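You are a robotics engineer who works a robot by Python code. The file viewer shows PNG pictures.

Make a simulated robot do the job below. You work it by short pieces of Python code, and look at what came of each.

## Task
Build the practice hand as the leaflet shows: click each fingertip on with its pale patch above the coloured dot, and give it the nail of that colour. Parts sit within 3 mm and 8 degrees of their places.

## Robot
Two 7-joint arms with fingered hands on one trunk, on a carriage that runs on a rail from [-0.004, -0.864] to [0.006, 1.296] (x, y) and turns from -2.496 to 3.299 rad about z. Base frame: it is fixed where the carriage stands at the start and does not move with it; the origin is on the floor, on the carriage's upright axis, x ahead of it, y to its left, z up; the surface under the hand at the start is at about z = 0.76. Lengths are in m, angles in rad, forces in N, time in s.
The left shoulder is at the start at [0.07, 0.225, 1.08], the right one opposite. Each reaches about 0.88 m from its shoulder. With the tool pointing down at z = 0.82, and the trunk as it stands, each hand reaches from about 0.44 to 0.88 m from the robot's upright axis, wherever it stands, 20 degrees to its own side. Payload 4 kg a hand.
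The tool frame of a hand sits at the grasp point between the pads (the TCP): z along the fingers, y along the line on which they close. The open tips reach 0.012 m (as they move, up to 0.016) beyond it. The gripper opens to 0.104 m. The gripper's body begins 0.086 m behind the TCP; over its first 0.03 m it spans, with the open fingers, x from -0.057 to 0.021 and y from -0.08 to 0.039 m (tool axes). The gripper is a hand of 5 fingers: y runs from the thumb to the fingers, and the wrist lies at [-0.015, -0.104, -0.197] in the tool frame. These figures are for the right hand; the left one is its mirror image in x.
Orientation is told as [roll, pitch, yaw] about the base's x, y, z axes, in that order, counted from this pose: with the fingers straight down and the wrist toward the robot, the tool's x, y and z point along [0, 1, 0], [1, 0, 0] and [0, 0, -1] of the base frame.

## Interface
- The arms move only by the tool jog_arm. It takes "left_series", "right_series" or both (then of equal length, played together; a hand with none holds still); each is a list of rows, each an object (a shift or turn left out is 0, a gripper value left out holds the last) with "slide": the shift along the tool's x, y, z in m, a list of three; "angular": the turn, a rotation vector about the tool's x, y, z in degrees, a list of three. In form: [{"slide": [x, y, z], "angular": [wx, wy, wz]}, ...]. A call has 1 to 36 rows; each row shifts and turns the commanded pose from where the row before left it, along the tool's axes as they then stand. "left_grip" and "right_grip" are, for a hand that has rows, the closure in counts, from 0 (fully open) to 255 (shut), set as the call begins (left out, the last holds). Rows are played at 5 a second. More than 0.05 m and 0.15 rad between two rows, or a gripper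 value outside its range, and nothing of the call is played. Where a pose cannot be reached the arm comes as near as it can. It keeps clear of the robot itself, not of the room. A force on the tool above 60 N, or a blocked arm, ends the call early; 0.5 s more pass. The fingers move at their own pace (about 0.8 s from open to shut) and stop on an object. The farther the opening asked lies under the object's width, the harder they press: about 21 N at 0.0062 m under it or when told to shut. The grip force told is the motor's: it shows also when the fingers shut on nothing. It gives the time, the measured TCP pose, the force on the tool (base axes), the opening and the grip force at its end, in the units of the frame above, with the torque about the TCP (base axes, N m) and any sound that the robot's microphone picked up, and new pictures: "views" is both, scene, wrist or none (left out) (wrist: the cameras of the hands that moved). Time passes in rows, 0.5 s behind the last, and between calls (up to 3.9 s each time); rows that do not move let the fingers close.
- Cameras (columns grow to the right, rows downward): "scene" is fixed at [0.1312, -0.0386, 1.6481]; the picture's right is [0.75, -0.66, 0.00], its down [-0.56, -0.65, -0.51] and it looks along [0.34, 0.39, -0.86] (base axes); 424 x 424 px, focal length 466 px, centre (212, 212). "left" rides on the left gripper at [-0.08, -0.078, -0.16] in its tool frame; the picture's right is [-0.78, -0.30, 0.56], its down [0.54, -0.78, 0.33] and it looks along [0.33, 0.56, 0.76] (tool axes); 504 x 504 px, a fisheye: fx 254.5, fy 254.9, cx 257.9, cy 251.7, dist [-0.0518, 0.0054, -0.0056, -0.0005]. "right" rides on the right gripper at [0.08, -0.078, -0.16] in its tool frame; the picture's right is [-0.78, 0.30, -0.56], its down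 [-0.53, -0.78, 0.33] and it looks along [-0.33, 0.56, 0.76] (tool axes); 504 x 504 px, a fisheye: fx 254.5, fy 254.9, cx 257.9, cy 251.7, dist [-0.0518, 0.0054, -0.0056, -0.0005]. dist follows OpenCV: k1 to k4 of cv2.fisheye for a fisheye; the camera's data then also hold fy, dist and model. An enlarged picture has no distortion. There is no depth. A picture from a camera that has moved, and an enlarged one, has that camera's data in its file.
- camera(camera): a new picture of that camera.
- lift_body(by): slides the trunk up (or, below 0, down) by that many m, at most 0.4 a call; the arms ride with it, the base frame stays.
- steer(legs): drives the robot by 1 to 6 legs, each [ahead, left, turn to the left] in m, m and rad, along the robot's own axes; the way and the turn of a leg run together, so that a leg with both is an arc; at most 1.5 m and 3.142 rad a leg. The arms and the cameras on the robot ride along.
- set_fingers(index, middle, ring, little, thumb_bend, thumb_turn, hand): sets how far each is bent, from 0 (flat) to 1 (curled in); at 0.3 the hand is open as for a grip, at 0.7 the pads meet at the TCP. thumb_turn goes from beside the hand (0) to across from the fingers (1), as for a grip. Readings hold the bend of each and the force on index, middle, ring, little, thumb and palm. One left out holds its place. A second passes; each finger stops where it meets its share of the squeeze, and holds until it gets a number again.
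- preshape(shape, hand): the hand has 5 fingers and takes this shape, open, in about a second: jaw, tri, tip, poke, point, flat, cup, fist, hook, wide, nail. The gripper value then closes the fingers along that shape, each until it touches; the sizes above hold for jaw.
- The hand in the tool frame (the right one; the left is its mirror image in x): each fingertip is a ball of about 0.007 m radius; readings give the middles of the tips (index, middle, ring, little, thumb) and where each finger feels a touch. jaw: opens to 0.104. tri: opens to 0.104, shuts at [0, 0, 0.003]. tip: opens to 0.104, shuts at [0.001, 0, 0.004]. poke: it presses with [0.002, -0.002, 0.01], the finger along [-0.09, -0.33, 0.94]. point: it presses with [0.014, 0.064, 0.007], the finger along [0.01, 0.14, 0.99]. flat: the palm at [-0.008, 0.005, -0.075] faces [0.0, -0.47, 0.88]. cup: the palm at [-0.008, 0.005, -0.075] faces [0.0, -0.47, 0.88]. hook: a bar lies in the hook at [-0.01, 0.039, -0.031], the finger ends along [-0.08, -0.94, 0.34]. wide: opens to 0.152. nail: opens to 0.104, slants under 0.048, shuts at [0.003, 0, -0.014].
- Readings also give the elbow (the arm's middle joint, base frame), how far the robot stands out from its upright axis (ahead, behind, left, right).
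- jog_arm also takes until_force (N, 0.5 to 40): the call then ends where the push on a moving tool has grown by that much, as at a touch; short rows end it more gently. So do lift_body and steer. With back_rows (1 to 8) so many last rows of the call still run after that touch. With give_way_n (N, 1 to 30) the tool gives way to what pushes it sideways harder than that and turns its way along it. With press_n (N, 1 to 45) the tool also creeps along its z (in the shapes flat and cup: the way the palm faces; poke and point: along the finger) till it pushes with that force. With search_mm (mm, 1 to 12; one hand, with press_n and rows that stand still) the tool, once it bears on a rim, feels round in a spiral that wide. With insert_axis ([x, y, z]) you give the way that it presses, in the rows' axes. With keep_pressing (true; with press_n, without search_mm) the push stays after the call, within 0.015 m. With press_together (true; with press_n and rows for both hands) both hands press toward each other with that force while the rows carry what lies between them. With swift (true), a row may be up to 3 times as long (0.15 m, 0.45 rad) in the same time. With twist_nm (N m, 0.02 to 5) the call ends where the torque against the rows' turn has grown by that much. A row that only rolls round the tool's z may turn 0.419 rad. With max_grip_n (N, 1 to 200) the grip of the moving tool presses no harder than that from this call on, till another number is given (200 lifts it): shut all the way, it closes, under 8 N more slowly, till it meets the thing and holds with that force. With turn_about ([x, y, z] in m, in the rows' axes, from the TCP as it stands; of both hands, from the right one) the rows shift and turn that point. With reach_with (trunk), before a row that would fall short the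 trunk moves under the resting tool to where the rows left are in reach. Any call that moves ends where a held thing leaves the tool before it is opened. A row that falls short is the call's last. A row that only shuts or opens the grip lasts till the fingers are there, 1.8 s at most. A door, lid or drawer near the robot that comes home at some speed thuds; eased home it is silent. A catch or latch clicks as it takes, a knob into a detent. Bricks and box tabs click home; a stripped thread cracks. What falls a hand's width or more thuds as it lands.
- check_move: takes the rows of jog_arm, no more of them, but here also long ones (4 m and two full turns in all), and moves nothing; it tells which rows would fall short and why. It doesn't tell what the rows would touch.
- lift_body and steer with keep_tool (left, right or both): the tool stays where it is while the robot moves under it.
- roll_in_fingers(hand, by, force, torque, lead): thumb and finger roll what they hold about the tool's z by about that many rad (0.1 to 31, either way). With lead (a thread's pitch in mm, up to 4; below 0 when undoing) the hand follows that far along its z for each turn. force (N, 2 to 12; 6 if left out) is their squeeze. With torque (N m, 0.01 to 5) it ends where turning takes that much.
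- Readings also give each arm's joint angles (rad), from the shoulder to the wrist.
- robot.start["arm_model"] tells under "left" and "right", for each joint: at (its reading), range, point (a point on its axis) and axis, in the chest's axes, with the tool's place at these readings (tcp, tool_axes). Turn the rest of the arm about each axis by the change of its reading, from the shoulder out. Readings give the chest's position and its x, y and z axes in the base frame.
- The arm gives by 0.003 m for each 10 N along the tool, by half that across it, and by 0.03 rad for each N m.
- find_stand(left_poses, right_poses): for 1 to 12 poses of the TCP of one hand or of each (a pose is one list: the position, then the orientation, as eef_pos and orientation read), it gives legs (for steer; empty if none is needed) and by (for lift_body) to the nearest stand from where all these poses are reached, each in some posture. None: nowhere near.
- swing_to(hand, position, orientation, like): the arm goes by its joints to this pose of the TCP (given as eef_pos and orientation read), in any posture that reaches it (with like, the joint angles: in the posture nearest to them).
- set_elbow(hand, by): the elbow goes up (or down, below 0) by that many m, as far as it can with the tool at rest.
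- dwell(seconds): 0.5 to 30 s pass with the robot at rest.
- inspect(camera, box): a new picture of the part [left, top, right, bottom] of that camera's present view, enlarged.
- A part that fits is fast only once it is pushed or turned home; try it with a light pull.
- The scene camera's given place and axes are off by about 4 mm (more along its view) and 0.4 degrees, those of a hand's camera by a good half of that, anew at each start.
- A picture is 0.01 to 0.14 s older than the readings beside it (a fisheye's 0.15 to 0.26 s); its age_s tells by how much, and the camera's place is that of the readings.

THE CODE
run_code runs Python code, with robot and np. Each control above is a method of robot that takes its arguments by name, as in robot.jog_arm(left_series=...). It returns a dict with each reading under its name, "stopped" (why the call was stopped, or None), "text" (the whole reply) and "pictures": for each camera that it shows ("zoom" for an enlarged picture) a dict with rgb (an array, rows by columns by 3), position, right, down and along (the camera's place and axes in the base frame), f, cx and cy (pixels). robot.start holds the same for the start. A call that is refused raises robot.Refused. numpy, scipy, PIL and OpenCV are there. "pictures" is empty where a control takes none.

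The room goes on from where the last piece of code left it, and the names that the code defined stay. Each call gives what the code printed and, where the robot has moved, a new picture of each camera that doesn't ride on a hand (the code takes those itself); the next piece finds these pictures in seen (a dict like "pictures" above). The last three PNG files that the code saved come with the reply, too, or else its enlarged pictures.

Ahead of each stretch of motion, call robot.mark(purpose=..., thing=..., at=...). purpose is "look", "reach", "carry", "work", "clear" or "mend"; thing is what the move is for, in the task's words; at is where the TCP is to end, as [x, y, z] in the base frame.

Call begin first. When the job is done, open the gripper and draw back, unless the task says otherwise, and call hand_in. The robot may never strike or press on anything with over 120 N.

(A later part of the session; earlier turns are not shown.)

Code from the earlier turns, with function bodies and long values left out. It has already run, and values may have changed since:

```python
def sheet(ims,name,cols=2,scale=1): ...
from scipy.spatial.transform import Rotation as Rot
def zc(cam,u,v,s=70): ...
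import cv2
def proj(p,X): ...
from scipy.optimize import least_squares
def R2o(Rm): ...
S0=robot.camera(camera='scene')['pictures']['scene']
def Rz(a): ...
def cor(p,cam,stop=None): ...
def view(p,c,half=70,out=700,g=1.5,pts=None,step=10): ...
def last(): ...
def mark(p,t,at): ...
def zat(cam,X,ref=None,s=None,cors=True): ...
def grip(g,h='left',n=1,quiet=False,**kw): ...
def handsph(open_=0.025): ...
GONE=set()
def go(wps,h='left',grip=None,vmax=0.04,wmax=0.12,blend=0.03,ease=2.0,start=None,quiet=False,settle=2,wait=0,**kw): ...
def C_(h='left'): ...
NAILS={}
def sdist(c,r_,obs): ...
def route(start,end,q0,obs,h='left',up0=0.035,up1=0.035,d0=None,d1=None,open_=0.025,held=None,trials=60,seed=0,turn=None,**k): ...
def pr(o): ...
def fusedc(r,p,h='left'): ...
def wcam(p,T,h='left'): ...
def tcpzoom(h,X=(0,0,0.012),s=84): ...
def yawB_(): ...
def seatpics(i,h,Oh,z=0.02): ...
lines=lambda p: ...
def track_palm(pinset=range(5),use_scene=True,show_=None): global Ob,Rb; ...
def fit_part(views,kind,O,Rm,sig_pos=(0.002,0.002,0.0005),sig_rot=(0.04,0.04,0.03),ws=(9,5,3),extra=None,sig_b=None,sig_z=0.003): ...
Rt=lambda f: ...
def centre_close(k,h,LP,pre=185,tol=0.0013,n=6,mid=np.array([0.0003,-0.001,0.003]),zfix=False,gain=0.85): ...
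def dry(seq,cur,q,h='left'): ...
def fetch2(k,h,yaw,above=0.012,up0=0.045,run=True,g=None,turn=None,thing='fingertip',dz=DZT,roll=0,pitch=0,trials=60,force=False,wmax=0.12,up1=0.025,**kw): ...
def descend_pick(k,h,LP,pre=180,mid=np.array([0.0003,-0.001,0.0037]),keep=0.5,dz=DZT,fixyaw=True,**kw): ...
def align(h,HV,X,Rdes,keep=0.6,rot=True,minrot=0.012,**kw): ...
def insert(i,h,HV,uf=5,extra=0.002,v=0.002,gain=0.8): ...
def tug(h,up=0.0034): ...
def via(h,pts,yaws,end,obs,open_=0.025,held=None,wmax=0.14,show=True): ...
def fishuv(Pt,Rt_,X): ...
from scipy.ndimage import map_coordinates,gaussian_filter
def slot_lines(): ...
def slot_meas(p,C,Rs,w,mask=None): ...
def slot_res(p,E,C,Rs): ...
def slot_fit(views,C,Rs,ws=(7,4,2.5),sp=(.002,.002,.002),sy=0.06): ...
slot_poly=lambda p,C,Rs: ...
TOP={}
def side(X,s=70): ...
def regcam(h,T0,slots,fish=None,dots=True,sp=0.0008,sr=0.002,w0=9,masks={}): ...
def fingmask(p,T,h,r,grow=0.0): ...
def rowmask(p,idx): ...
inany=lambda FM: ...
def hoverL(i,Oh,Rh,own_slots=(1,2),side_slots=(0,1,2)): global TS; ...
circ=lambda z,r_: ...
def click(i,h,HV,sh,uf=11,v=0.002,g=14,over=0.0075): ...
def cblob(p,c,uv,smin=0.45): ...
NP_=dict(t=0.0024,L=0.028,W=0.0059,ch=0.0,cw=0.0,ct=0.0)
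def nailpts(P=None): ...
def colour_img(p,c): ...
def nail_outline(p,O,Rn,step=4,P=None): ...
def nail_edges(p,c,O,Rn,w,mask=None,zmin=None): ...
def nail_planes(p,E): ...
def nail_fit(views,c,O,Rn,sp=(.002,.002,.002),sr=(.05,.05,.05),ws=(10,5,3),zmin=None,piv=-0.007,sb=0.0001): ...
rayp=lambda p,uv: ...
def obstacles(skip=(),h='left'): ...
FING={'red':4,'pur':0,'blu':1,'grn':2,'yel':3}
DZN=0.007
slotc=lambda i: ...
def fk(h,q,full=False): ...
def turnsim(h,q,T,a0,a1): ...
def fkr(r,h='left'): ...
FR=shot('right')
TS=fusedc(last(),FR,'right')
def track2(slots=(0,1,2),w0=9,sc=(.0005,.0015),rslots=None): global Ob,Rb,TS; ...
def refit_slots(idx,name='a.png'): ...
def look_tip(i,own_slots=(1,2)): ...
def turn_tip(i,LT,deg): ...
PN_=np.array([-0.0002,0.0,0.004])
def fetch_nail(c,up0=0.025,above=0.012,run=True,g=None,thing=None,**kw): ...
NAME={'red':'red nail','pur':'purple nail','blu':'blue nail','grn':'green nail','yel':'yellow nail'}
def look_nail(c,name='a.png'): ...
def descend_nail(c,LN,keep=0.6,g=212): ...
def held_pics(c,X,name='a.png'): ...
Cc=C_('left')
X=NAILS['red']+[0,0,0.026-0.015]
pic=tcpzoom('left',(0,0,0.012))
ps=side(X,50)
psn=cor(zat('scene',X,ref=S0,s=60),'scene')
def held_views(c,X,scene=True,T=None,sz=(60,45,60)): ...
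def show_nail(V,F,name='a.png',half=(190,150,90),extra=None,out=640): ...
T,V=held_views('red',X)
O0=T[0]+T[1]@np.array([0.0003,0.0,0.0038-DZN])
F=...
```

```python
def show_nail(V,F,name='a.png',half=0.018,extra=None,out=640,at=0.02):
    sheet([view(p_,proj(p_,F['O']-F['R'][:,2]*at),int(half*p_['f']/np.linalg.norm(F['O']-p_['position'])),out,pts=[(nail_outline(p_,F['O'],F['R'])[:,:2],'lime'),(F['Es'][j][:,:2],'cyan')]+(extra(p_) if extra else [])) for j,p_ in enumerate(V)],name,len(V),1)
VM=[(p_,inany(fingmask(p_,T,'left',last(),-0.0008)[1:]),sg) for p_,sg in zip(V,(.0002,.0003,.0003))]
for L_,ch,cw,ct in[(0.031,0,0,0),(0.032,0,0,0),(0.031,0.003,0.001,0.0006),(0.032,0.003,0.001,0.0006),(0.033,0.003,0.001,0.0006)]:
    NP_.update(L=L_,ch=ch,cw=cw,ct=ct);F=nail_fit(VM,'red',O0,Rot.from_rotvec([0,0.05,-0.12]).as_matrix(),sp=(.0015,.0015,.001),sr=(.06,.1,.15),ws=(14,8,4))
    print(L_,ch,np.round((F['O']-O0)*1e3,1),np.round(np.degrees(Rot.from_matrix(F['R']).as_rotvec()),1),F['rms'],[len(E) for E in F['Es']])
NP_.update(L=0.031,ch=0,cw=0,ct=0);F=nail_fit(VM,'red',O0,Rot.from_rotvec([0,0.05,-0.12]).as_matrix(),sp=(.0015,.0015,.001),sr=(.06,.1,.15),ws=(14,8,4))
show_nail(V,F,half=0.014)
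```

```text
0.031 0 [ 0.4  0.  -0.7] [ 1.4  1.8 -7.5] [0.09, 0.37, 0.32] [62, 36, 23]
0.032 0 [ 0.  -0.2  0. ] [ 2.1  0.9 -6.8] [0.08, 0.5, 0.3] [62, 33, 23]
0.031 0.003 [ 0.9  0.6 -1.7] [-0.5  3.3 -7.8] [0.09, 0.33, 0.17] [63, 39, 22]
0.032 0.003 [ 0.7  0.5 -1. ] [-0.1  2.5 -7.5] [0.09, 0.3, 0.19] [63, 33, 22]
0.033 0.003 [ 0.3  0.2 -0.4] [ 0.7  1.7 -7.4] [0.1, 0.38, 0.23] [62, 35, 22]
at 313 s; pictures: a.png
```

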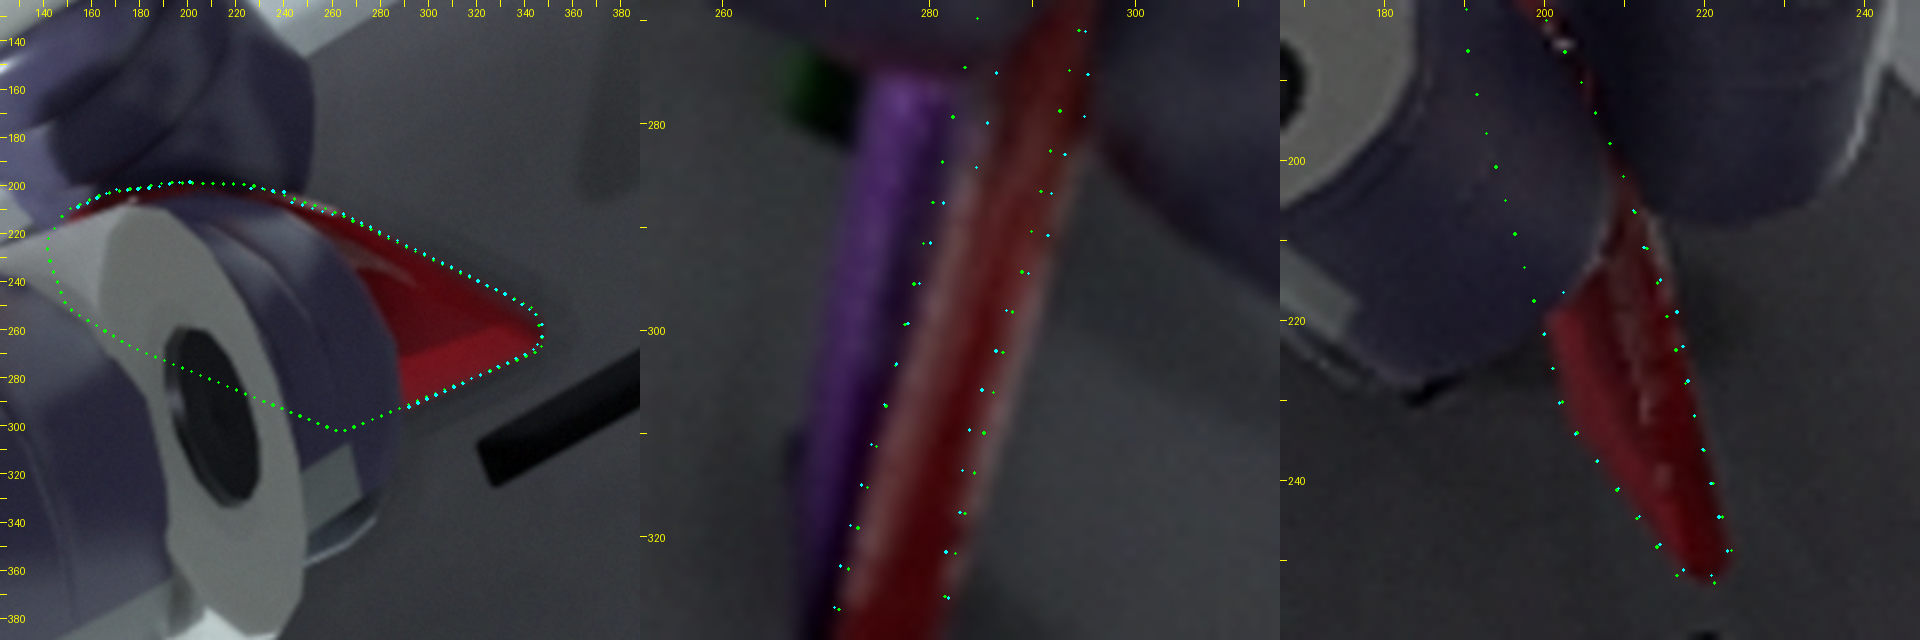

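```python
NP_.update(L=0.032,ch=0.003,cw=0.0006,ct=0.0005);F=nail_fit(VM,'red',O0,Rot.from_rotvec([0,0.05,-0.12]).as_matrix(),sp=(.0015,.0015,.001),sr=(.06,.1,.15),ws=(14,8,4))
NH=(T[1].T@(F['O']-T[0]),T[1].T@F['R']);print(NH[0],np.degrees(Rot.from_matrix(F['R']).as_rotvec()))
slotR=lambda i:Rz(np.arctan2(TOP[i][1][1,0],TOP[i][1][0,0])-np.pi)
def carry_nail(c,NH,gap=0.006,run=True,up0=0.01):
    i=FING[c];GONE.add(c);Rp=slotR(i)@NH[1].T;Ph=slotc(i)+[0,0,gap+NP_['L']]-Rp@NH[0];held=np.array([NH[0]-NH[1][:,2]*z for z in(0.012,NP_['L']-0.008)])
    w,o=route(C_('left'),(Ph,Rp),last()['left_joint angles'],obstacles((),'left'),'left',up0=up0,up1=0.014,open_=0.008,held=held,trials=80,vmax=0.035,ease=3);print(pr(o),np.round([x[0] for x in w],3).tolist(),np.round(np.degrees(R2o(Rp)),1))
    c0,r0=handsph(0.008);print('clearance at seat',sdist(Ph-[0,0,gap+0.012]+c0@Rp.T,r0,obstacles(('tip%d'%i,'pin%d'%i),'left')))
    if run:
        assert o['slack']>-0.004 and o['arm'][0]>25 and o['err']<0.002
        mark('carry',NAME[c],Ph-[0,0,gap+0.012]);return go(w,'left',vmax=0.035,ease=3)
    return w
def hover_nail(c,NH,own_slots=(1,2),side_slots=(0,1,2),sr=(.04,.04,.05),name='a.png',zmin=None,use_scene=True):
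    global TS
    i=FING[c];pic=tcpzoom('left',(0,0,0.016),64);T2,_=regcam('left',fusedc(last(),pic,'left'),own_slots);po=wcam(pic,T2,'left')
    TS,_=regcam('right',TS,side_slots,FR);X=slotc(i);ps=side(X+[0,0,0.008],60);V=[po,ps]+([cor(zat('scene',X+[0,0,0.008],ref=S0,s=60),'scene')] if use_scene else [])
    VM=[(p_,inany(fingmask(p_,T2,'left',last(),-0.0005)[1:]+(rowmask(p_,range(i)) if i>2 else [])),sg) for p_,sg in zip(V,(.00015,.00015,.00025))]
    O0=T2[0]+T2[1]@NH[0];F=nail_fit(VM,c,O0,T2[1]@NH[1],sp=(.0012,.0012,.0012),sr=sr,ws=(12,6,3),zmin=zmin)
    B=F['O']-F['R'][:,2]*NP_['L'];Rs=slotR(i);d=Rs.T@(B-X);rv=np.degrees(Rot.from_matrix(Rs.T@F['R']).as_rotvec())
    print('bottom - slot mm',np.round(d*1e3,2),'turn vs slot',np.round(rv,1),F['rms'],[len(E) for E in F['Es']],'sd',np.round(F['sd']*1e3,1),'vs prior',np.round((F['O']-O0)*1e3,1))
    show_nail(V,F,name,0.017,lambda p_:[(slot_poly(p_,*TOP[i]),'yellow')],at=0.026)
    return dict(d=Rs@d,Ow=B,Rw=F['R'],T=T2,NH=(T2[1].T@(F['O']-T2[0]),T2[1].T@F['R']),V=V,VM=VM,F=F,rv=rv)
r=carry_nail('red',NH)
HN=hover_nail('red',NH)
```

```text
[ 0.0006  0.0005 -0.0024] [ 0.6582  2.1292 -7.4524]
n 12 len 0.29 slack 2.7 hand (np.float64(16.7), 'pur', 99, 1.0) arm (np.float64(150.5), 'tip2') qm 0.31 err 0.000 elbow [0.18 0.77 1.17] q [ 1.69  0.71 -1.65  2.2   0.97 -1.34  1.39] [[0.407, 0.709, 0.846], [0.445, 0.556, 0.946], [0.44, 0.489, 0.977], [0.44, 0.489, 0.962]] [-0.7 -2.2  8.2]
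clearance at seat (np.float64(0.008374967302236988), 'fing3', np.int64(61))
t 315.5 stop None pos [0.4417, 0.4899, 0.9619] ori [-0.013, -0.037, 0.142] F [0.0, 0.2, -0.3] T [0.02, -0.01, -0.02] w 0.0 8.2
  ff [7.1, 0.1, 0.0, 0.0, 7.0, 0.0] bend [0.7, 1.0, 1.0, 1.0, 0.7, 1.0] q [1.712, 0.702, -1.655, 2.199, 0.995, -1.342, 1.395] elbow [0.1785, 0.7739, 1.1719] chest 1.1349
  tips [[-0.0025, 0.005, 0.0038], [0.0093, -0.0028, -0.0586], [0.0245, -0.0042, -0.066], [0.0377, -0.0064, -0.0701], [-0.0019, -0.0061, 0.0019]]
   left_mean force [0.06, -0.16, -0.12]
   left_touch [[-0.0015, 0.0004, 0.0036], None, None, None, [-0.0013, -0.0015, 0.0033]]
  err mm [ 1.28  0.71 -0.25] deg [-0.08  0.05 -0.04]
left reg [ 0.1 -0.4 -0.   1.2 -0.1  0.1] slots {1: (24, 0.03), 2: (24, 0.02)} dots {'pur': [-0.0, -0.1], 'blu': [-0.1, 0.1], 'grn': [-0.1, -0.0], 'yel': [-0.0, -0.1], 'red': [-0.1, 0.2]}
right reg [-0.1  0.  -0.3 -0.2  0.3  0.2] slots {0: (24, 0.03), 1: (24, 0.05), 2: (24, 0.07)} dots {'pur': [0.0, -0.2], 'blu': [0.0, -0.1], 'grn': [-0.1, 0.0], 'yel': [0.2, 0.1], 'red': [-0.3, -0.0]}
bottom - slot mm [-0.88 -1.25  7.32] turn vs slot [ 0.4  1.1 -2.4] [0.07, 0.21, 0.32] [28, 30, 13] sd [ 0.2  0.3  0.7 14.7 11.9 33.2] vs prior [-0.7 -1.3  1.7]
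at 316 s; pictures: scene, a.png
```

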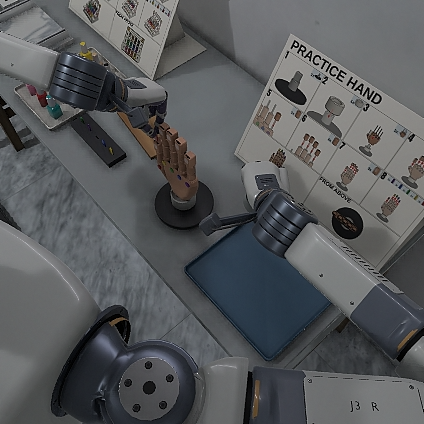

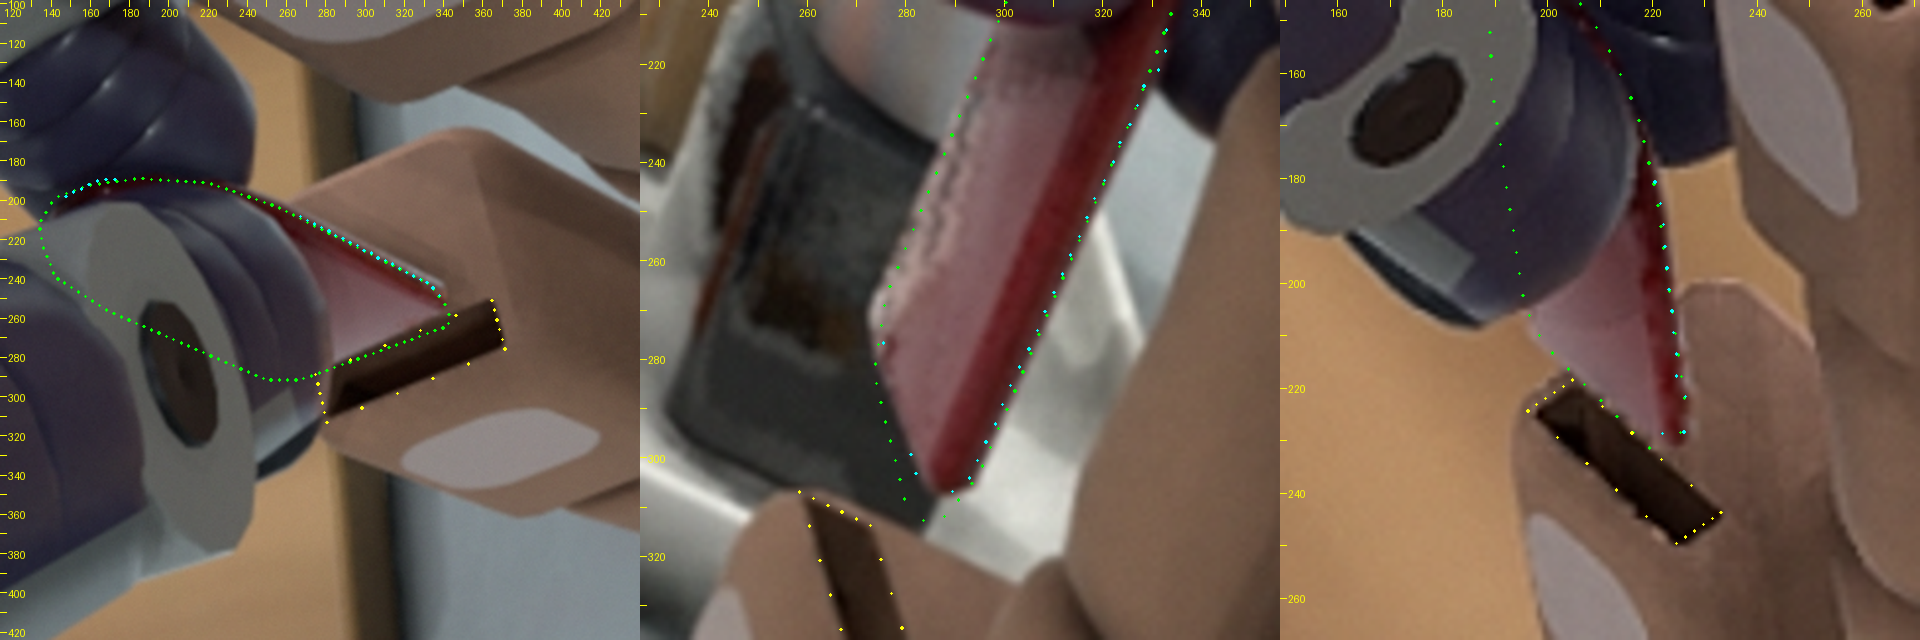

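```python
V=HN['V'];B=HN['Ow']
sheet([view(V[0],(310,260),70,640,step=10),view(V[1],(290,285),42,640,step=10),view(V[2],(212,218),32,640,step=10)],'a.png',3,1)
```

```text
at 316 s; pictures: a.png
```

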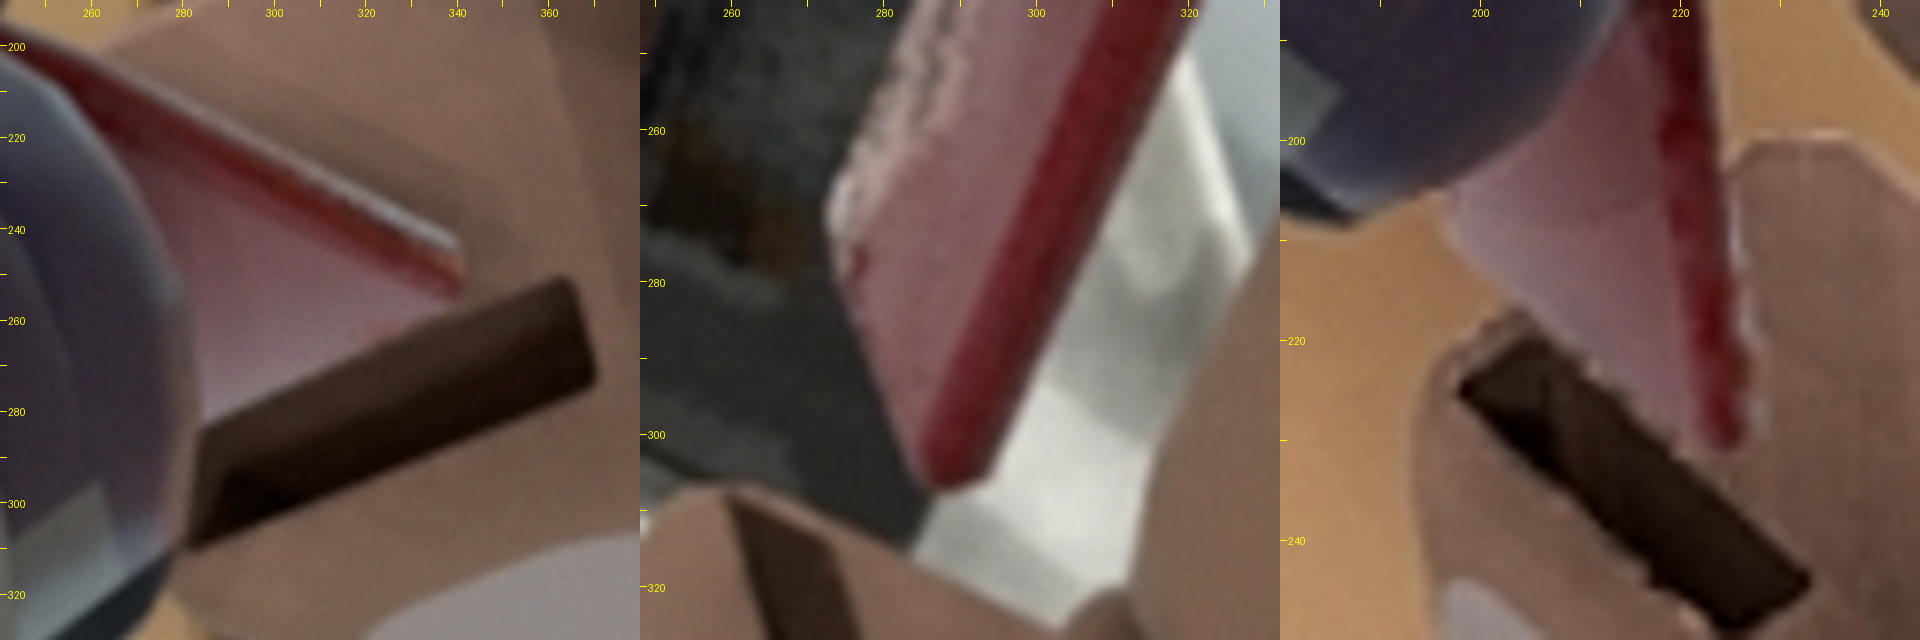

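```python
import inspect as _i
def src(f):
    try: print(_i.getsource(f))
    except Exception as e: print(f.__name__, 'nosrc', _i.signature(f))
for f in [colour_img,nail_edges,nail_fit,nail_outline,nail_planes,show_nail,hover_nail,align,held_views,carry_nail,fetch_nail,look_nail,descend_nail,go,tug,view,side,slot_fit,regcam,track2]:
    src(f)
print(NP_, DZN, PN_)
print(HN.keys())
```

```text
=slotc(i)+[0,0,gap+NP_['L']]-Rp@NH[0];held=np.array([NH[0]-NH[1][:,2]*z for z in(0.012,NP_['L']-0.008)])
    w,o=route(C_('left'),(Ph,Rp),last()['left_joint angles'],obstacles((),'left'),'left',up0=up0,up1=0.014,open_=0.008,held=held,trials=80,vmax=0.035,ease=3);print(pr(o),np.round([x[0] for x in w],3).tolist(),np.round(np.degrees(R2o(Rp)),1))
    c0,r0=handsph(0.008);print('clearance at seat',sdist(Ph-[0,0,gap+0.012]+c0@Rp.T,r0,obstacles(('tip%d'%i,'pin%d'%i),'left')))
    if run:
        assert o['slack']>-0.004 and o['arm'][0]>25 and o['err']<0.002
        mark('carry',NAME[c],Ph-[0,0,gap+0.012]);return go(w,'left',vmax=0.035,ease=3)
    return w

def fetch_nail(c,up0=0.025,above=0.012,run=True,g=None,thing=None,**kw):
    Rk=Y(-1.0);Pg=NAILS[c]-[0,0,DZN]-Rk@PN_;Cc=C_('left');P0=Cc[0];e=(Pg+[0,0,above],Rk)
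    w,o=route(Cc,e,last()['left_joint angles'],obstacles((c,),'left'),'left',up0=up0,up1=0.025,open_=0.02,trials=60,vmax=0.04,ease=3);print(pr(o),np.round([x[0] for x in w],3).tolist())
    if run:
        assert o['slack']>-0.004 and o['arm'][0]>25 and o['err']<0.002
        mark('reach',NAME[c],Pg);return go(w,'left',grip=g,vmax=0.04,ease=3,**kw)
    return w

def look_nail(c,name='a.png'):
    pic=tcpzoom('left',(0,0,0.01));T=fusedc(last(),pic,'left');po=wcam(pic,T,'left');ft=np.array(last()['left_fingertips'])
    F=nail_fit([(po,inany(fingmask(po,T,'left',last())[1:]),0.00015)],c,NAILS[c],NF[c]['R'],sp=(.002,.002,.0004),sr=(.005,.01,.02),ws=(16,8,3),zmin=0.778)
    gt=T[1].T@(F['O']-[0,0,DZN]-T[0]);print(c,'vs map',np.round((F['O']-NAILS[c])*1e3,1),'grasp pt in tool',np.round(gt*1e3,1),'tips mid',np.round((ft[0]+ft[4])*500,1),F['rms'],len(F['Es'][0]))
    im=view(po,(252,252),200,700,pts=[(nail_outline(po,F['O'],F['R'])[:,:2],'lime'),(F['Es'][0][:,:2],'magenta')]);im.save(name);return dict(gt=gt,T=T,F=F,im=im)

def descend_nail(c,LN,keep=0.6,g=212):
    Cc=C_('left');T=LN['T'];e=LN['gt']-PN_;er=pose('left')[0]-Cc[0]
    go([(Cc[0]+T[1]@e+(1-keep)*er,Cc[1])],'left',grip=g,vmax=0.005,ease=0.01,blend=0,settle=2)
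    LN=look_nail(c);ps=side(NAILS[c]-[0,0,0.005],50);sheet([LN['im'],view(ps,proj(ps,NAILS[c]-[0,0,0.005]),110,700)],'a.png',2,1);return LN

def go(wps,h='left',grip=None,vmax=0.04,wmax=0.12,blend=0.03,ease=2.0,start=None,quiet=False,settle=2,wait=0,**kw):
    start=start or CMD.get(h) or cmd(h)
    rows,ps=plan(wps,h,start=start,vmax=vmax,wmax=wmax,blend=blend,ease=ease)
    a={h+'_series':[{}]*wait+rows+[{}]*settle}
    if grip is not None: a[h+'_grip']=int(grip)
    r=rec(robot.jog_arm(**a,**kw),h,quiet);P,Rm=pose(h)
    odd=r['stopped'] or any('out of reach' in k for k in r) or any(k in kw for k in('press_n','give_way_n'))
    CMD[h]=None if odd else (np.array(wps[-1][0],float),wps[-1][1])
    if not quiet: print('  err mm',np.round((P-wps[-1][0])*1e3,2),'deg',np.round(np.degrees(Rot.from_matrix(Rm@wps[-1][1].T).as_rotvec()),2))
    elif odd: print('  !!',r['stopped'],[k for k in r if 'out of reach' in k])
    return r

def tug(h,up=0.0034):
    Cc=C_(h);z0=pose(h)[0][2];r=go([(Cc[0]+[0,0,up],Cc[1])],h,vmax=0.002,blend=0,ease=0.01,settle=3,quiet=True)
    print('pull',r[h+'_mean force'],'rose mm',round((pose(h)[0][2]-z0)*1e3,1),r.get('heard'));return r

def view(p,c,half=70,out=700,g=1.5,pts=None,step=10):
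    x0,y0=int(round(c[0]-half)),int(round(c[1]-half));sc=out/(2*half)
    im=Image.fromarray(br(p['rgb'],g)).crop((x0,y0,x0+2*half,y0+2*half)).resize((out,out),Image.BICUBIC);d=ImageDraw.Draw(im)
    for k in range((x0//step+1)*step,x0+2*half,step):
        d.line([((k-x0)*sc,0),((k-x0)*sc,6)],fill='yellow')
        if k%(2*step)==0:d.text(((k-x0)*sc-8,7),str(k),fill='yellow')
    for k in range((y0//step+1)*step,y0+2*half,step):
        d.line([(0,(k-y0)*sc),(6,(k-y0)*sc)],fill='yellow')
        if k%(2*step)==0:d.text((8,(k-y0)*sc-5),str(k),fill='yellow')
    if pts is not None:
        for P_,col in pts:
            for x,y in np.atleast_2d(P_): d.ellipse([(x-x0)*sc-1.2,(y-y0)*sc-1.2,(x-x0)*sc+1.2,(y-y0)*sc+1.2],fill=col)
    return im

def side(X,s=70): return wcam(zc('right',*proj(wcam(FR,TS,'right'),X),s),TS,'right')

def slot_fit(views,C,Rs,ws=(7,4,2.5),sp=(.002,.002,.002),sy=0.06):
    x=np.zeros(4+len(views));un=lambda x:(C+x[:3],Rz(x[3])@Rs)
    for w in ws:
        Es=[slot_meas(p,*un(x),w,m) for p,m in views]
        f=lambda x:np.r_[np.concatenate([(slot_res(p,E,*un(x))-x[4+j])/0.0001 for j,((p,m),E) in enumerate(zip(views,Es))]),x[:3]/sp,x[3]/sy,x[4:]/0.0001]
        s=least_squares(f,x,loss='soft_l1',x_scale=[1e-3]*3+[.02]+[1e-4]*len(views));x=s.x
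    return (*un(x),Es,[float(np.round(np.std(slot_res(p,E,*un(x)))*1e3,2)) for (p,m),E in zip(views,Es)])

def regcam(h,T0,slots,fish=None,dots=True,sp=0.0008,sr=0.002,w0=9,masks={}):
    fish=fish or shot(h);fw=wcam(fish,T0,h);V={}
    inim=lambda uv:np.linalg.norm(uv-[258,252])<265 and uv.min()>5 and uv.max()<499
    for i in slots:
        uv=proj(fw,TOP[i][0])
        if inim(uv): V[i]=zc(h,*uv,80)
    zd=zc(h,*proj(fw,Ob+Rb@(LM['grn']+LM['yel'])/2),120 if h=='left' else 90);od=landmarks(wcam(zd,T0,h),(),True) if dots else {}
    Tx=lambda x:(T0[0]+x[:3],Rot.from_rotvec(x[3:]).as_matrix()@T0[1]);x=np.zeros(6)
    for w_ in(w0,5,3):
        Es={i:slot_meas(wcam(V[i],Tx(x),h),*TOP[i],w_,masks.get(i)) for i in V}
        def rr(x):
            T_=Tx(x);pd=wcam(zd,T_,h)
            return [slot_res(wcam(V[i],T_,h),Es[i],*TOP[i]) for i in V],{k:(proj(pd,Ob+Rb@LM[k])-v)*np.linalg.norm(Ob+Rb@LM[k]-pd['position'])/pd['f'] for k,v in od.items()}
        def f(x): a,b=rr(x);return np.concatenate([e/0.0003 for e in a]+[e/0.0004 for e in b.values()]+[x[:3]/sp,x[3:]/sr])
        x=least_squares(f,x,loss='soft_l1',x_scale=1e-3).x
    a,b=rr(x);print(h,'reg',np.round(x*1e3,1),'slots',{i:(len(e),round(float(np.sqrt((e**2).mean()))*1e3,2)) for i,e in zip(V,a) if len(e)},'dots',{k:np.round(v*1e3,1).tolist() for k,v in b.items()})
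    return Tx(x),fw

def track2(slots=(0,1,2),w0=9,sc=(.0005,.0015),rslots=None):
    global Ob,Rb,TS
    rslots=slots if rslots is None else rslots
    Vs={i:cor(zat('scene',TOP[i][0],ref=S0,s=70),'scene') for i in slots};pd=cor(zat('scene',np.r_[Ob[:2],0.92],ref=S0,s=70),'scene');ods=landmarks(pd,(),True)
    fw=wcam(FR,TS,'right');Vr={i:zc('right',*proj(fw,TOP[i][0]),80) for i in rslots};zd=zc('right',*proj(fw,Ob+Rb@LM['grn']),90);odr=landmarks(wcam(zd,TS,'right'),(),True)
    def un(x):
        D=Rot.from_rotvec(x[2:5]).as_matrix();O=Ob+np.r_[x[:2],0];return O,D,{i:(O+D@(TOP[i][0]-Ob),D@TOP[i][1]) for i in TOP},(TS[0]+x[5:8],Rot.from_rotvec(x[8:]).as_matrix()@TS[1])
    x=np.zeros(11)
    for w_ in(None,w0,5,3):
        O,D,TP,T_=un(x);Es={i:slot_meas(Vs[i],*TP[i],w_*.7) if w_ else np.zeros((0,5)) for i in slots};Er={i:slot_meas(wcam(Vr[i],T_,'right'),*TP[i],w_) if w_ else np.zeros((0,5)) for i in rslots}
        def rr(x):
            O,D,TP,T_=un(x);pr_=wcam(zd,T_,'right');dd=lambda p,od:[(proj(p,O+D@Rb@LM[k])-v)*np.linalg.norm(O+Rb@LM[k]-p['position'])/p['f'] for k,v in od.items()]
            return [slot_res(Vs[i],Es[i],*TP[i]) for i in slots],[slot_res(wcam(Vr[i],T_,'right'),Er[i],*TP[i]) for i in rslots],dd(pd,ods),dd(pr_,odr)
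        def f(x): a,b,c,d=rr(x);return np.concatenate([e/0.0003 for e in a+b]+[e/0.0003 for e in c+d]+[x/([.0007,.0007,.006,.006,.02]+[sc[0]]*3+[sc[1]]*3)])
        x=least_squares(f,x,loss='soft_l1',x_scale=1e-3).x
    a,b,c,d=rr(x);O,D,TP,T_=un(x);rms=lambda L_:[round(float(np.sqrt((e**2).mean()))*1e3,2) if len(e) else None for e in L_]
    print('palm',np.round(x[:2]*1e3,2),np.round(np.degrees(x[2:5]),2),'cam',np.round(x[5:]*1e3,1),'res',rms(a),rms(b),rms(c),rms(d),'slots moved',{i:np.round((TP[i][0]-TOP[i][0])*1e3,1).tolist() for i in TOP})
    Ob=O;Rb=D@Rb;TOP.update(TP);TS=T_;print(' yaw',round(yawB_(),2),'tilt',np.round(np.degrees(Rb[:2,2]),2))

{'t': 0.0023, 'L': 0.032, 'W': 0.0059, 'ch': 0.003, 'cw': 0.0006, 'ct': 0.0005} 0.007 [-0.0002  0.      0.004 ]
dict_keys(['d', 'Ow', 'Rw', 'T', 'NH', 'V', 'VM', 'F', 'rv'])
at 316 s; pictures: none, as the robot has not moved
```

```python
V=HN['V']
ims=[]
for p in V:
    c=proj(p,slotc(4)+[0,0,0.008])
    print(p['rgb'].shape,np.round(c,1),np.round(p['position'],3),p['f'])
    ims.append(view(p,c,110,700))
sheet(ims,'a.png',3,1)
```

```text
(504, 504, 3) [288.9 268.2] [0.367 0.399 1.123] 1876.4
(504, 504, 3) [284.2 293.8] [0.354 0.223 1.055] 1132.2
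(424, 424, 3) [211.4 215.4] [ 0.134 -0.039  1.644] 3292.7
at 316 s; pictures: none, as the robot has not moved
```

```python
import os
print(os.getcwd(),os.listdir('.')[:20]);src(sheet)
sheet(ims,'b.png',3,1)
```

```text
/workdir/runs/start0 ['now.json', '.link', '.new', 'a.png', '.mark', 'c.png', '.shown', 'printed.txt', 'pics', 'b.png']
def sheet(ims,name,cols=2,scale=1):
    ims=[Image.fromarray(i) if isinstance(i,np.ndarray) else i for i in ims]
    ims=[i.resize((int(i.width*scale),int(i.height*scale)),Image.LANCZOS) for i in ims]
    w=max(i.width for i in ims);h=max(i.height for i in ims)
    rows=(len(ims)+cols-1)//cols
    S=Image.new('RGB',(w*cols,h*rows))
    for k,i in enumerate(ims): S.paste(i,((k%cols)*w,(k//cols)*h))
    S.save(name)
at 316 s; pictures: none, as the robot has not moved
```

View /workdir/runs/start0/b.png

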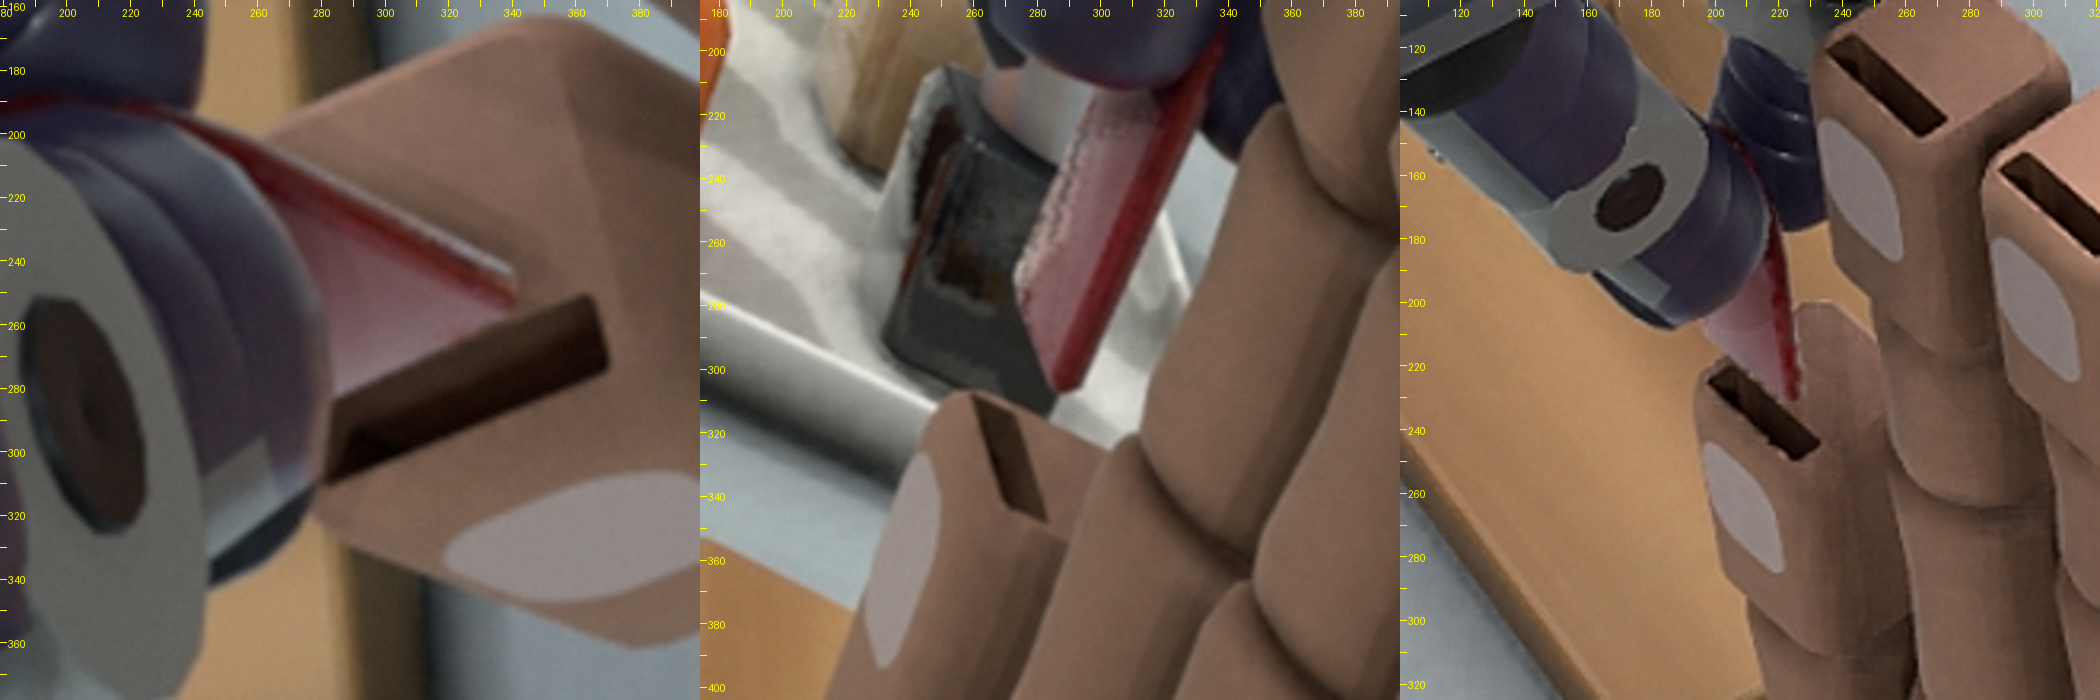

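```python
def seg(a,b,inside,n=6):
    a,b=np.array(a,float),np.array(b,float);t=(b-a)/np.linalg.norm(b-a);nn=np.array([t[1],-t[0]]);nn*=np.sign(nn@(a-np.array(inside)))
    return np.array([(*(a+(b-a)*f),*nn) for f in np.linspace(0,1,n)])
def grad_edges(p,O,Rn,w,mask=None,zmin=None,thr=4.0):
    rgb=p.setdefault('_b',cv2.GaussianBlur(p['rgb'],(0,0),0.6).astype(np.float32));E=[];s=np.arange(-w-2,w+2.01,.25)
    for u in nail_outline(p,O,Rn,3):
        if (zmin is not None and u[6]<zmin) or (mask and mask(u[:2])): continue
        t=np.array([-u[3],u[2]]);col=0
        for o in(-1,0,1):
            xy=((u[:2]+t*o)[:,None]+u[2:4,None]*s)[::-1];col=col+np.array([map_coordinates(rgb[...,j],xy,order=1) for j in range(3)]).T/3
        col=np.sqrt(np.maximum(col,1))*16;d=np.linalg.norm(np.gradient(col,s,axis=0),axis=1);d=np.convolve(d,np.ones(5)/5,'same');dd=d*np.exp(-(s/w/1.3)**2);dd[:7]=0;dd[-7:]=0;k=int(dd.argmax())
        if d[k]<thr or k<=7 or k>=len(s)-8: continue
        ww=np.maximum(d[k-5:k+6]-d[k]*.5,0);E.append((*(u[:2]+u[2:4]*(s[k-5:k+6]@ww/ww.sum())),*u[2:4]))
    return np.array(E).reshape(-1,4)
def nail_fitE(views,getE,O,Rn,sp=(.002,.002,.002),sr=(.05,.05,.05),ws=(3,2),piv=-0.007,sb=0.0001,x0=None):
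    x=np.zeros(6+len(views)) if x0 is None else x0.copy();PN=nailpts();G0=O+Rn[:,2]*piv
    def un(x): R_=Rn@Rot.from_rotvec(x[3:6]).as_matrix();return G0+x[:3]-R_[:,2]*piv,R_
    for w in ws:
        Es=[getE(j,*un(x),w) for j in range(len(views))];Ns=[nail_planes(v[0],E) for v,E in zip(views,Es)]
        def rr(x): O_,R_=un(x);return [N@(O_-v[0]['position'])+(N@R_@PN.T).max(1,initial=-1)+x[6+j] for j,(N,v) in enumerate(zip(Ns,views))]
        def f(x): o=np.concatenate([e/v[2] for e,v in zip(rr(x),views)]);return np.r_[np.sign(o)*np.sqrt(np.log1p(o**2))*0.6,x[:3]/sp,x[3:6]/sr,x[6:]/sb]
        s=least_squares(f,x,x_scale=[1e-3]*3+[.02]*3+[1e-4]*len(views));x=s.x
    sdv=np.sqrt(np.diag(np.linalg.inv(s.jac.T@s.jac)))[:6]
    return dict(O=un(x)[0],R=un(x)[1],Es=Es,sd=sdv,b=x[6:],x=x,rms=[round(float(np.sqrt((e**2).mean()))*1e3,2) if len(e) else None for e in rr(x)])
def rep(F,i):
    B=F['O']-F['R'][:,2]*NP_['L'];Rs=slotR(i);d=Rs.T@(B-slotc(i));rv=np.degrees(Rot.from_matrix(Rs.T@F['R']).as_rotvec())
    print('bottom - slot mm',np.round(d*1e3,2),'turn vs slot',np.round(rv,1),F['rms'],[len(E) for E in F['Es']],'sd',np.round(F['sd']*1e3,1),'b',np.round(F['b']*1e3,2));return B,d,rv
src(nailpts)
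HE=[np.r_[seg((250,197),(339,243),(300,250)),seg((338,256),(286,282),(300,250))],
    np.r_[seg((273,268),(296,217),(295,260)),seg((274,279),(285,305),(295,260)),seg((295,302),(322,244),(295,260))],
    np.r_[seg((198,210),(221,230),(213,205)),seg((227,224),(222,190),(213,205))]]
T2=HN['T'];O0=T2[0]+T2[1]@NH[0];Rn0=T2[1]@NH[1]
F=nail_fitE(HN['VM'],lambda j,O,R_,w:HE[j],O0,Rn0,sr=(.06,.06,.15),ws=(1,));rep(F,4)
F2=nail_fitE(HN['VM'],lambda j,O,R_,w:grad_edges(V[j],O,R_,w,HN['VM'][j][1]),O0,Rn0,sr=(.06,.06,.15),ws=(3,2.5,2),x0=F['x']);rep(F2,4)
show_nail(V,F2,'a.png',0.012,lambda p_:[(slot_poly(p_,*TOP[4]),'yellow')],at=0.028,out=700)
```

```text
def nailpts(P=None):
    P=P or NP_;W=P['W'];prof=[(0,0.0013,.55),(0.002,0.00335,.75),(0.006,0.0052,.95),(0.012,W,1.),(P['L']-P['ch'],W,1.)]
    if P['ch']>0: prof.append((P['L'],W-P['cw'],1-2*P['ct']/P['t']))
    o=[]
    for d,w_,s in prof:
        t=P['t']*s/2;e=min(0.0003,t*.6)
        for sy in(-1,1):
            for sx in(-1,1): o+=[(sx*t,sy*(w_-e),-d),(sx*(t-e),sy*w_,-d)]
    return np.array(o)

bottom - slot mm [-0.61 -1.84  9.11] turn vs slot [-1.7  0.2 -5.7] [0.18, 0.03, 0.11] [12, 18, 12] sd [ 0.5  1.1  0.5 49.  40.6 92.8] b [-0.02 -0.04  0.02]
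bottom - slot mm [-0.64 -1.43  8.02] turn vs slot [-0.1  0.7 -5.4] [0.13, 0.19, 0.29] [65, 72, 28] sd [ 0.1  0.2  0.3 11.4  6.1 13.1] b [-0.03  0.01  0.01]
at 316 s; pictures: none, as the robot has not moved
```

View /workdir/runs/start0/a.png

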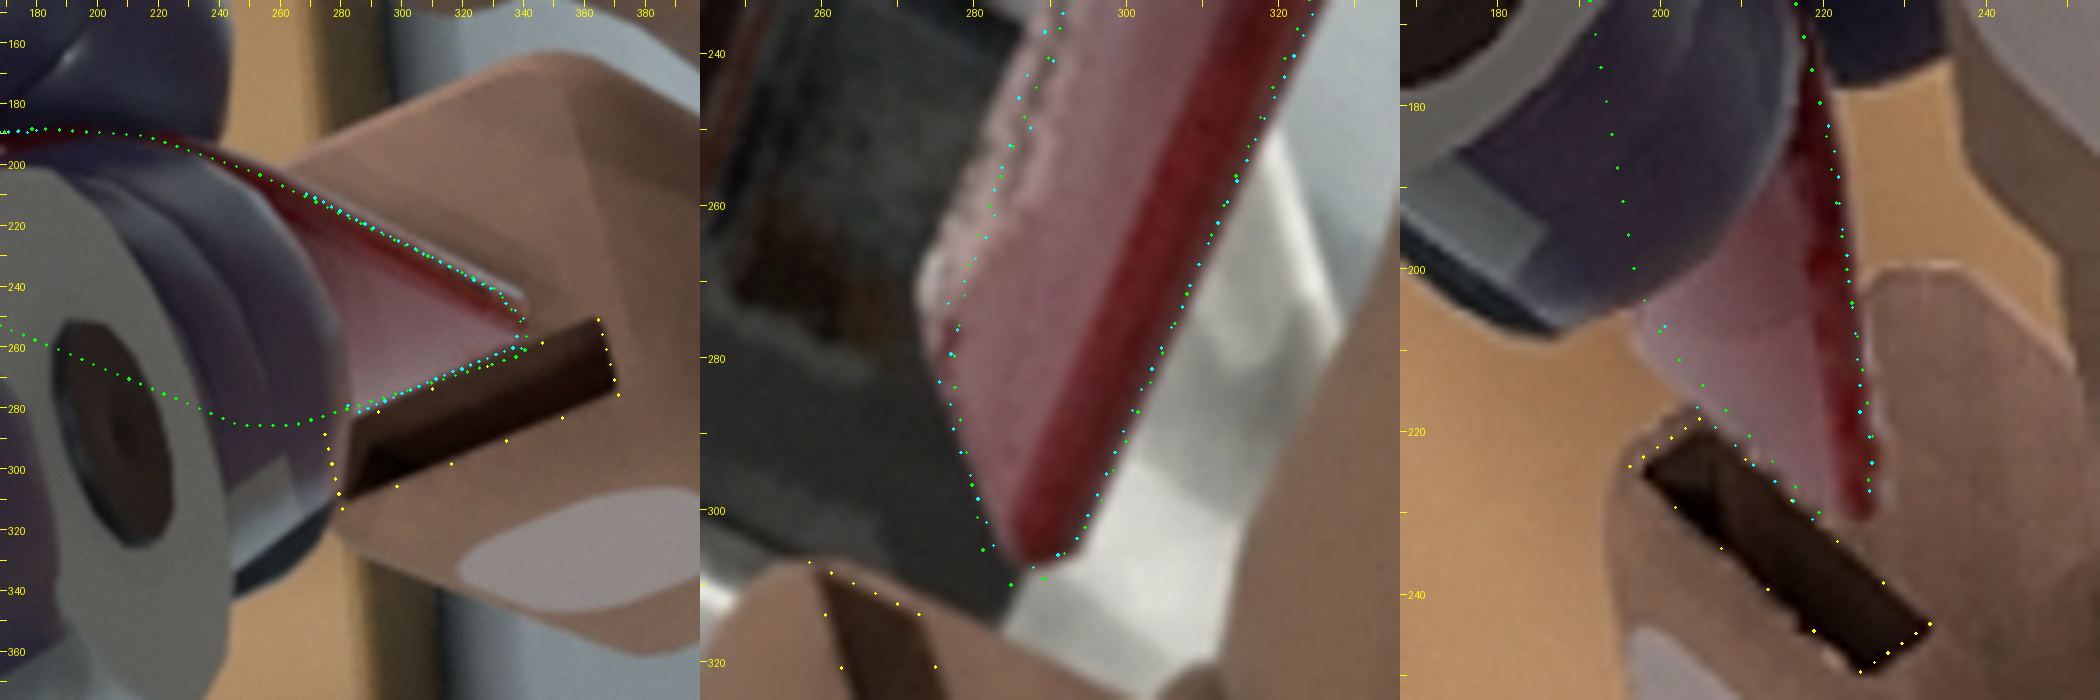

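```python
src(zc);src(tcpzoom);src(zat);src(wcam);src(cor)
def avg(fn,n=3):
    ps=[fn() for _ in range(n)];p=dict(ps[0]);p={k:v for k,v in p.items() if not k.startswith('_')};p['rgb']=np.mean([q['rgb'].astype(float) for q in ps],0).round().astype(np.uint8);return p
X=slotc(4)+[0,0,0.008]
po=avg(lambda:wcam(tcpzoom('left',(0,0,0.016),64),T2,'left'));ps=avg(lambda:side(X,42));pc=avg(lambda:cor(zat('scene',X,ref=S0,s=60),'scene'))
V=[po,ps,pc]
show_nail(V,dict(F,Es=[np.zeros((0,4))]*3),'a.png',0.010,lambda p_:[(slot_poly(p_,*TOP[4]),'yellow')],at=0.030,out=700)
```

```text
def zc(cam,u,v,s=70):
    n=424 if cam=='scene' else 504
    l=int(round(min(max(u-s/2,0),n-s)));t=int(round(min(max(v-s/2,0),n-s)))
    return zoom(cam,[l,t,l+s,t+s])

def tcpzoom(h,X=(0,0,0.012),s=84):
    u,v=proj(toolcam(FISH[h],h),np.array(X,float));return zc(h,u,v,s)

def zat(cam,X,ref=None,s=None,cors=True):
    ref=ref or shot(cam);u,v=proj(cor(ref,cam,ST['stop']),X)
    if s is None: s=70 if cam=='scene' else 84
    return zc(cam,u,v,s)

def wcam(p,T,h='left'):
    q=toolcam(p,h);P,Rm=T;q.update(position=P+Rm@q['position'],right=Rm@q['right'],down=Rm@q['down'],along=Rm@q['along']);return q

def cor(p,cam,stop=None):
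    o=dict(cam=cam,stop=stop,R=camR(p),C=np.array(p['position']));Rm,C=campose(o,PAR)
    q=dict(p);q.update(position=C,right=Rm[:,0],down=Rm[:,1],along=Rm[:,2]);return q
at 316 s; pictures: none, as the robot has not moved
```

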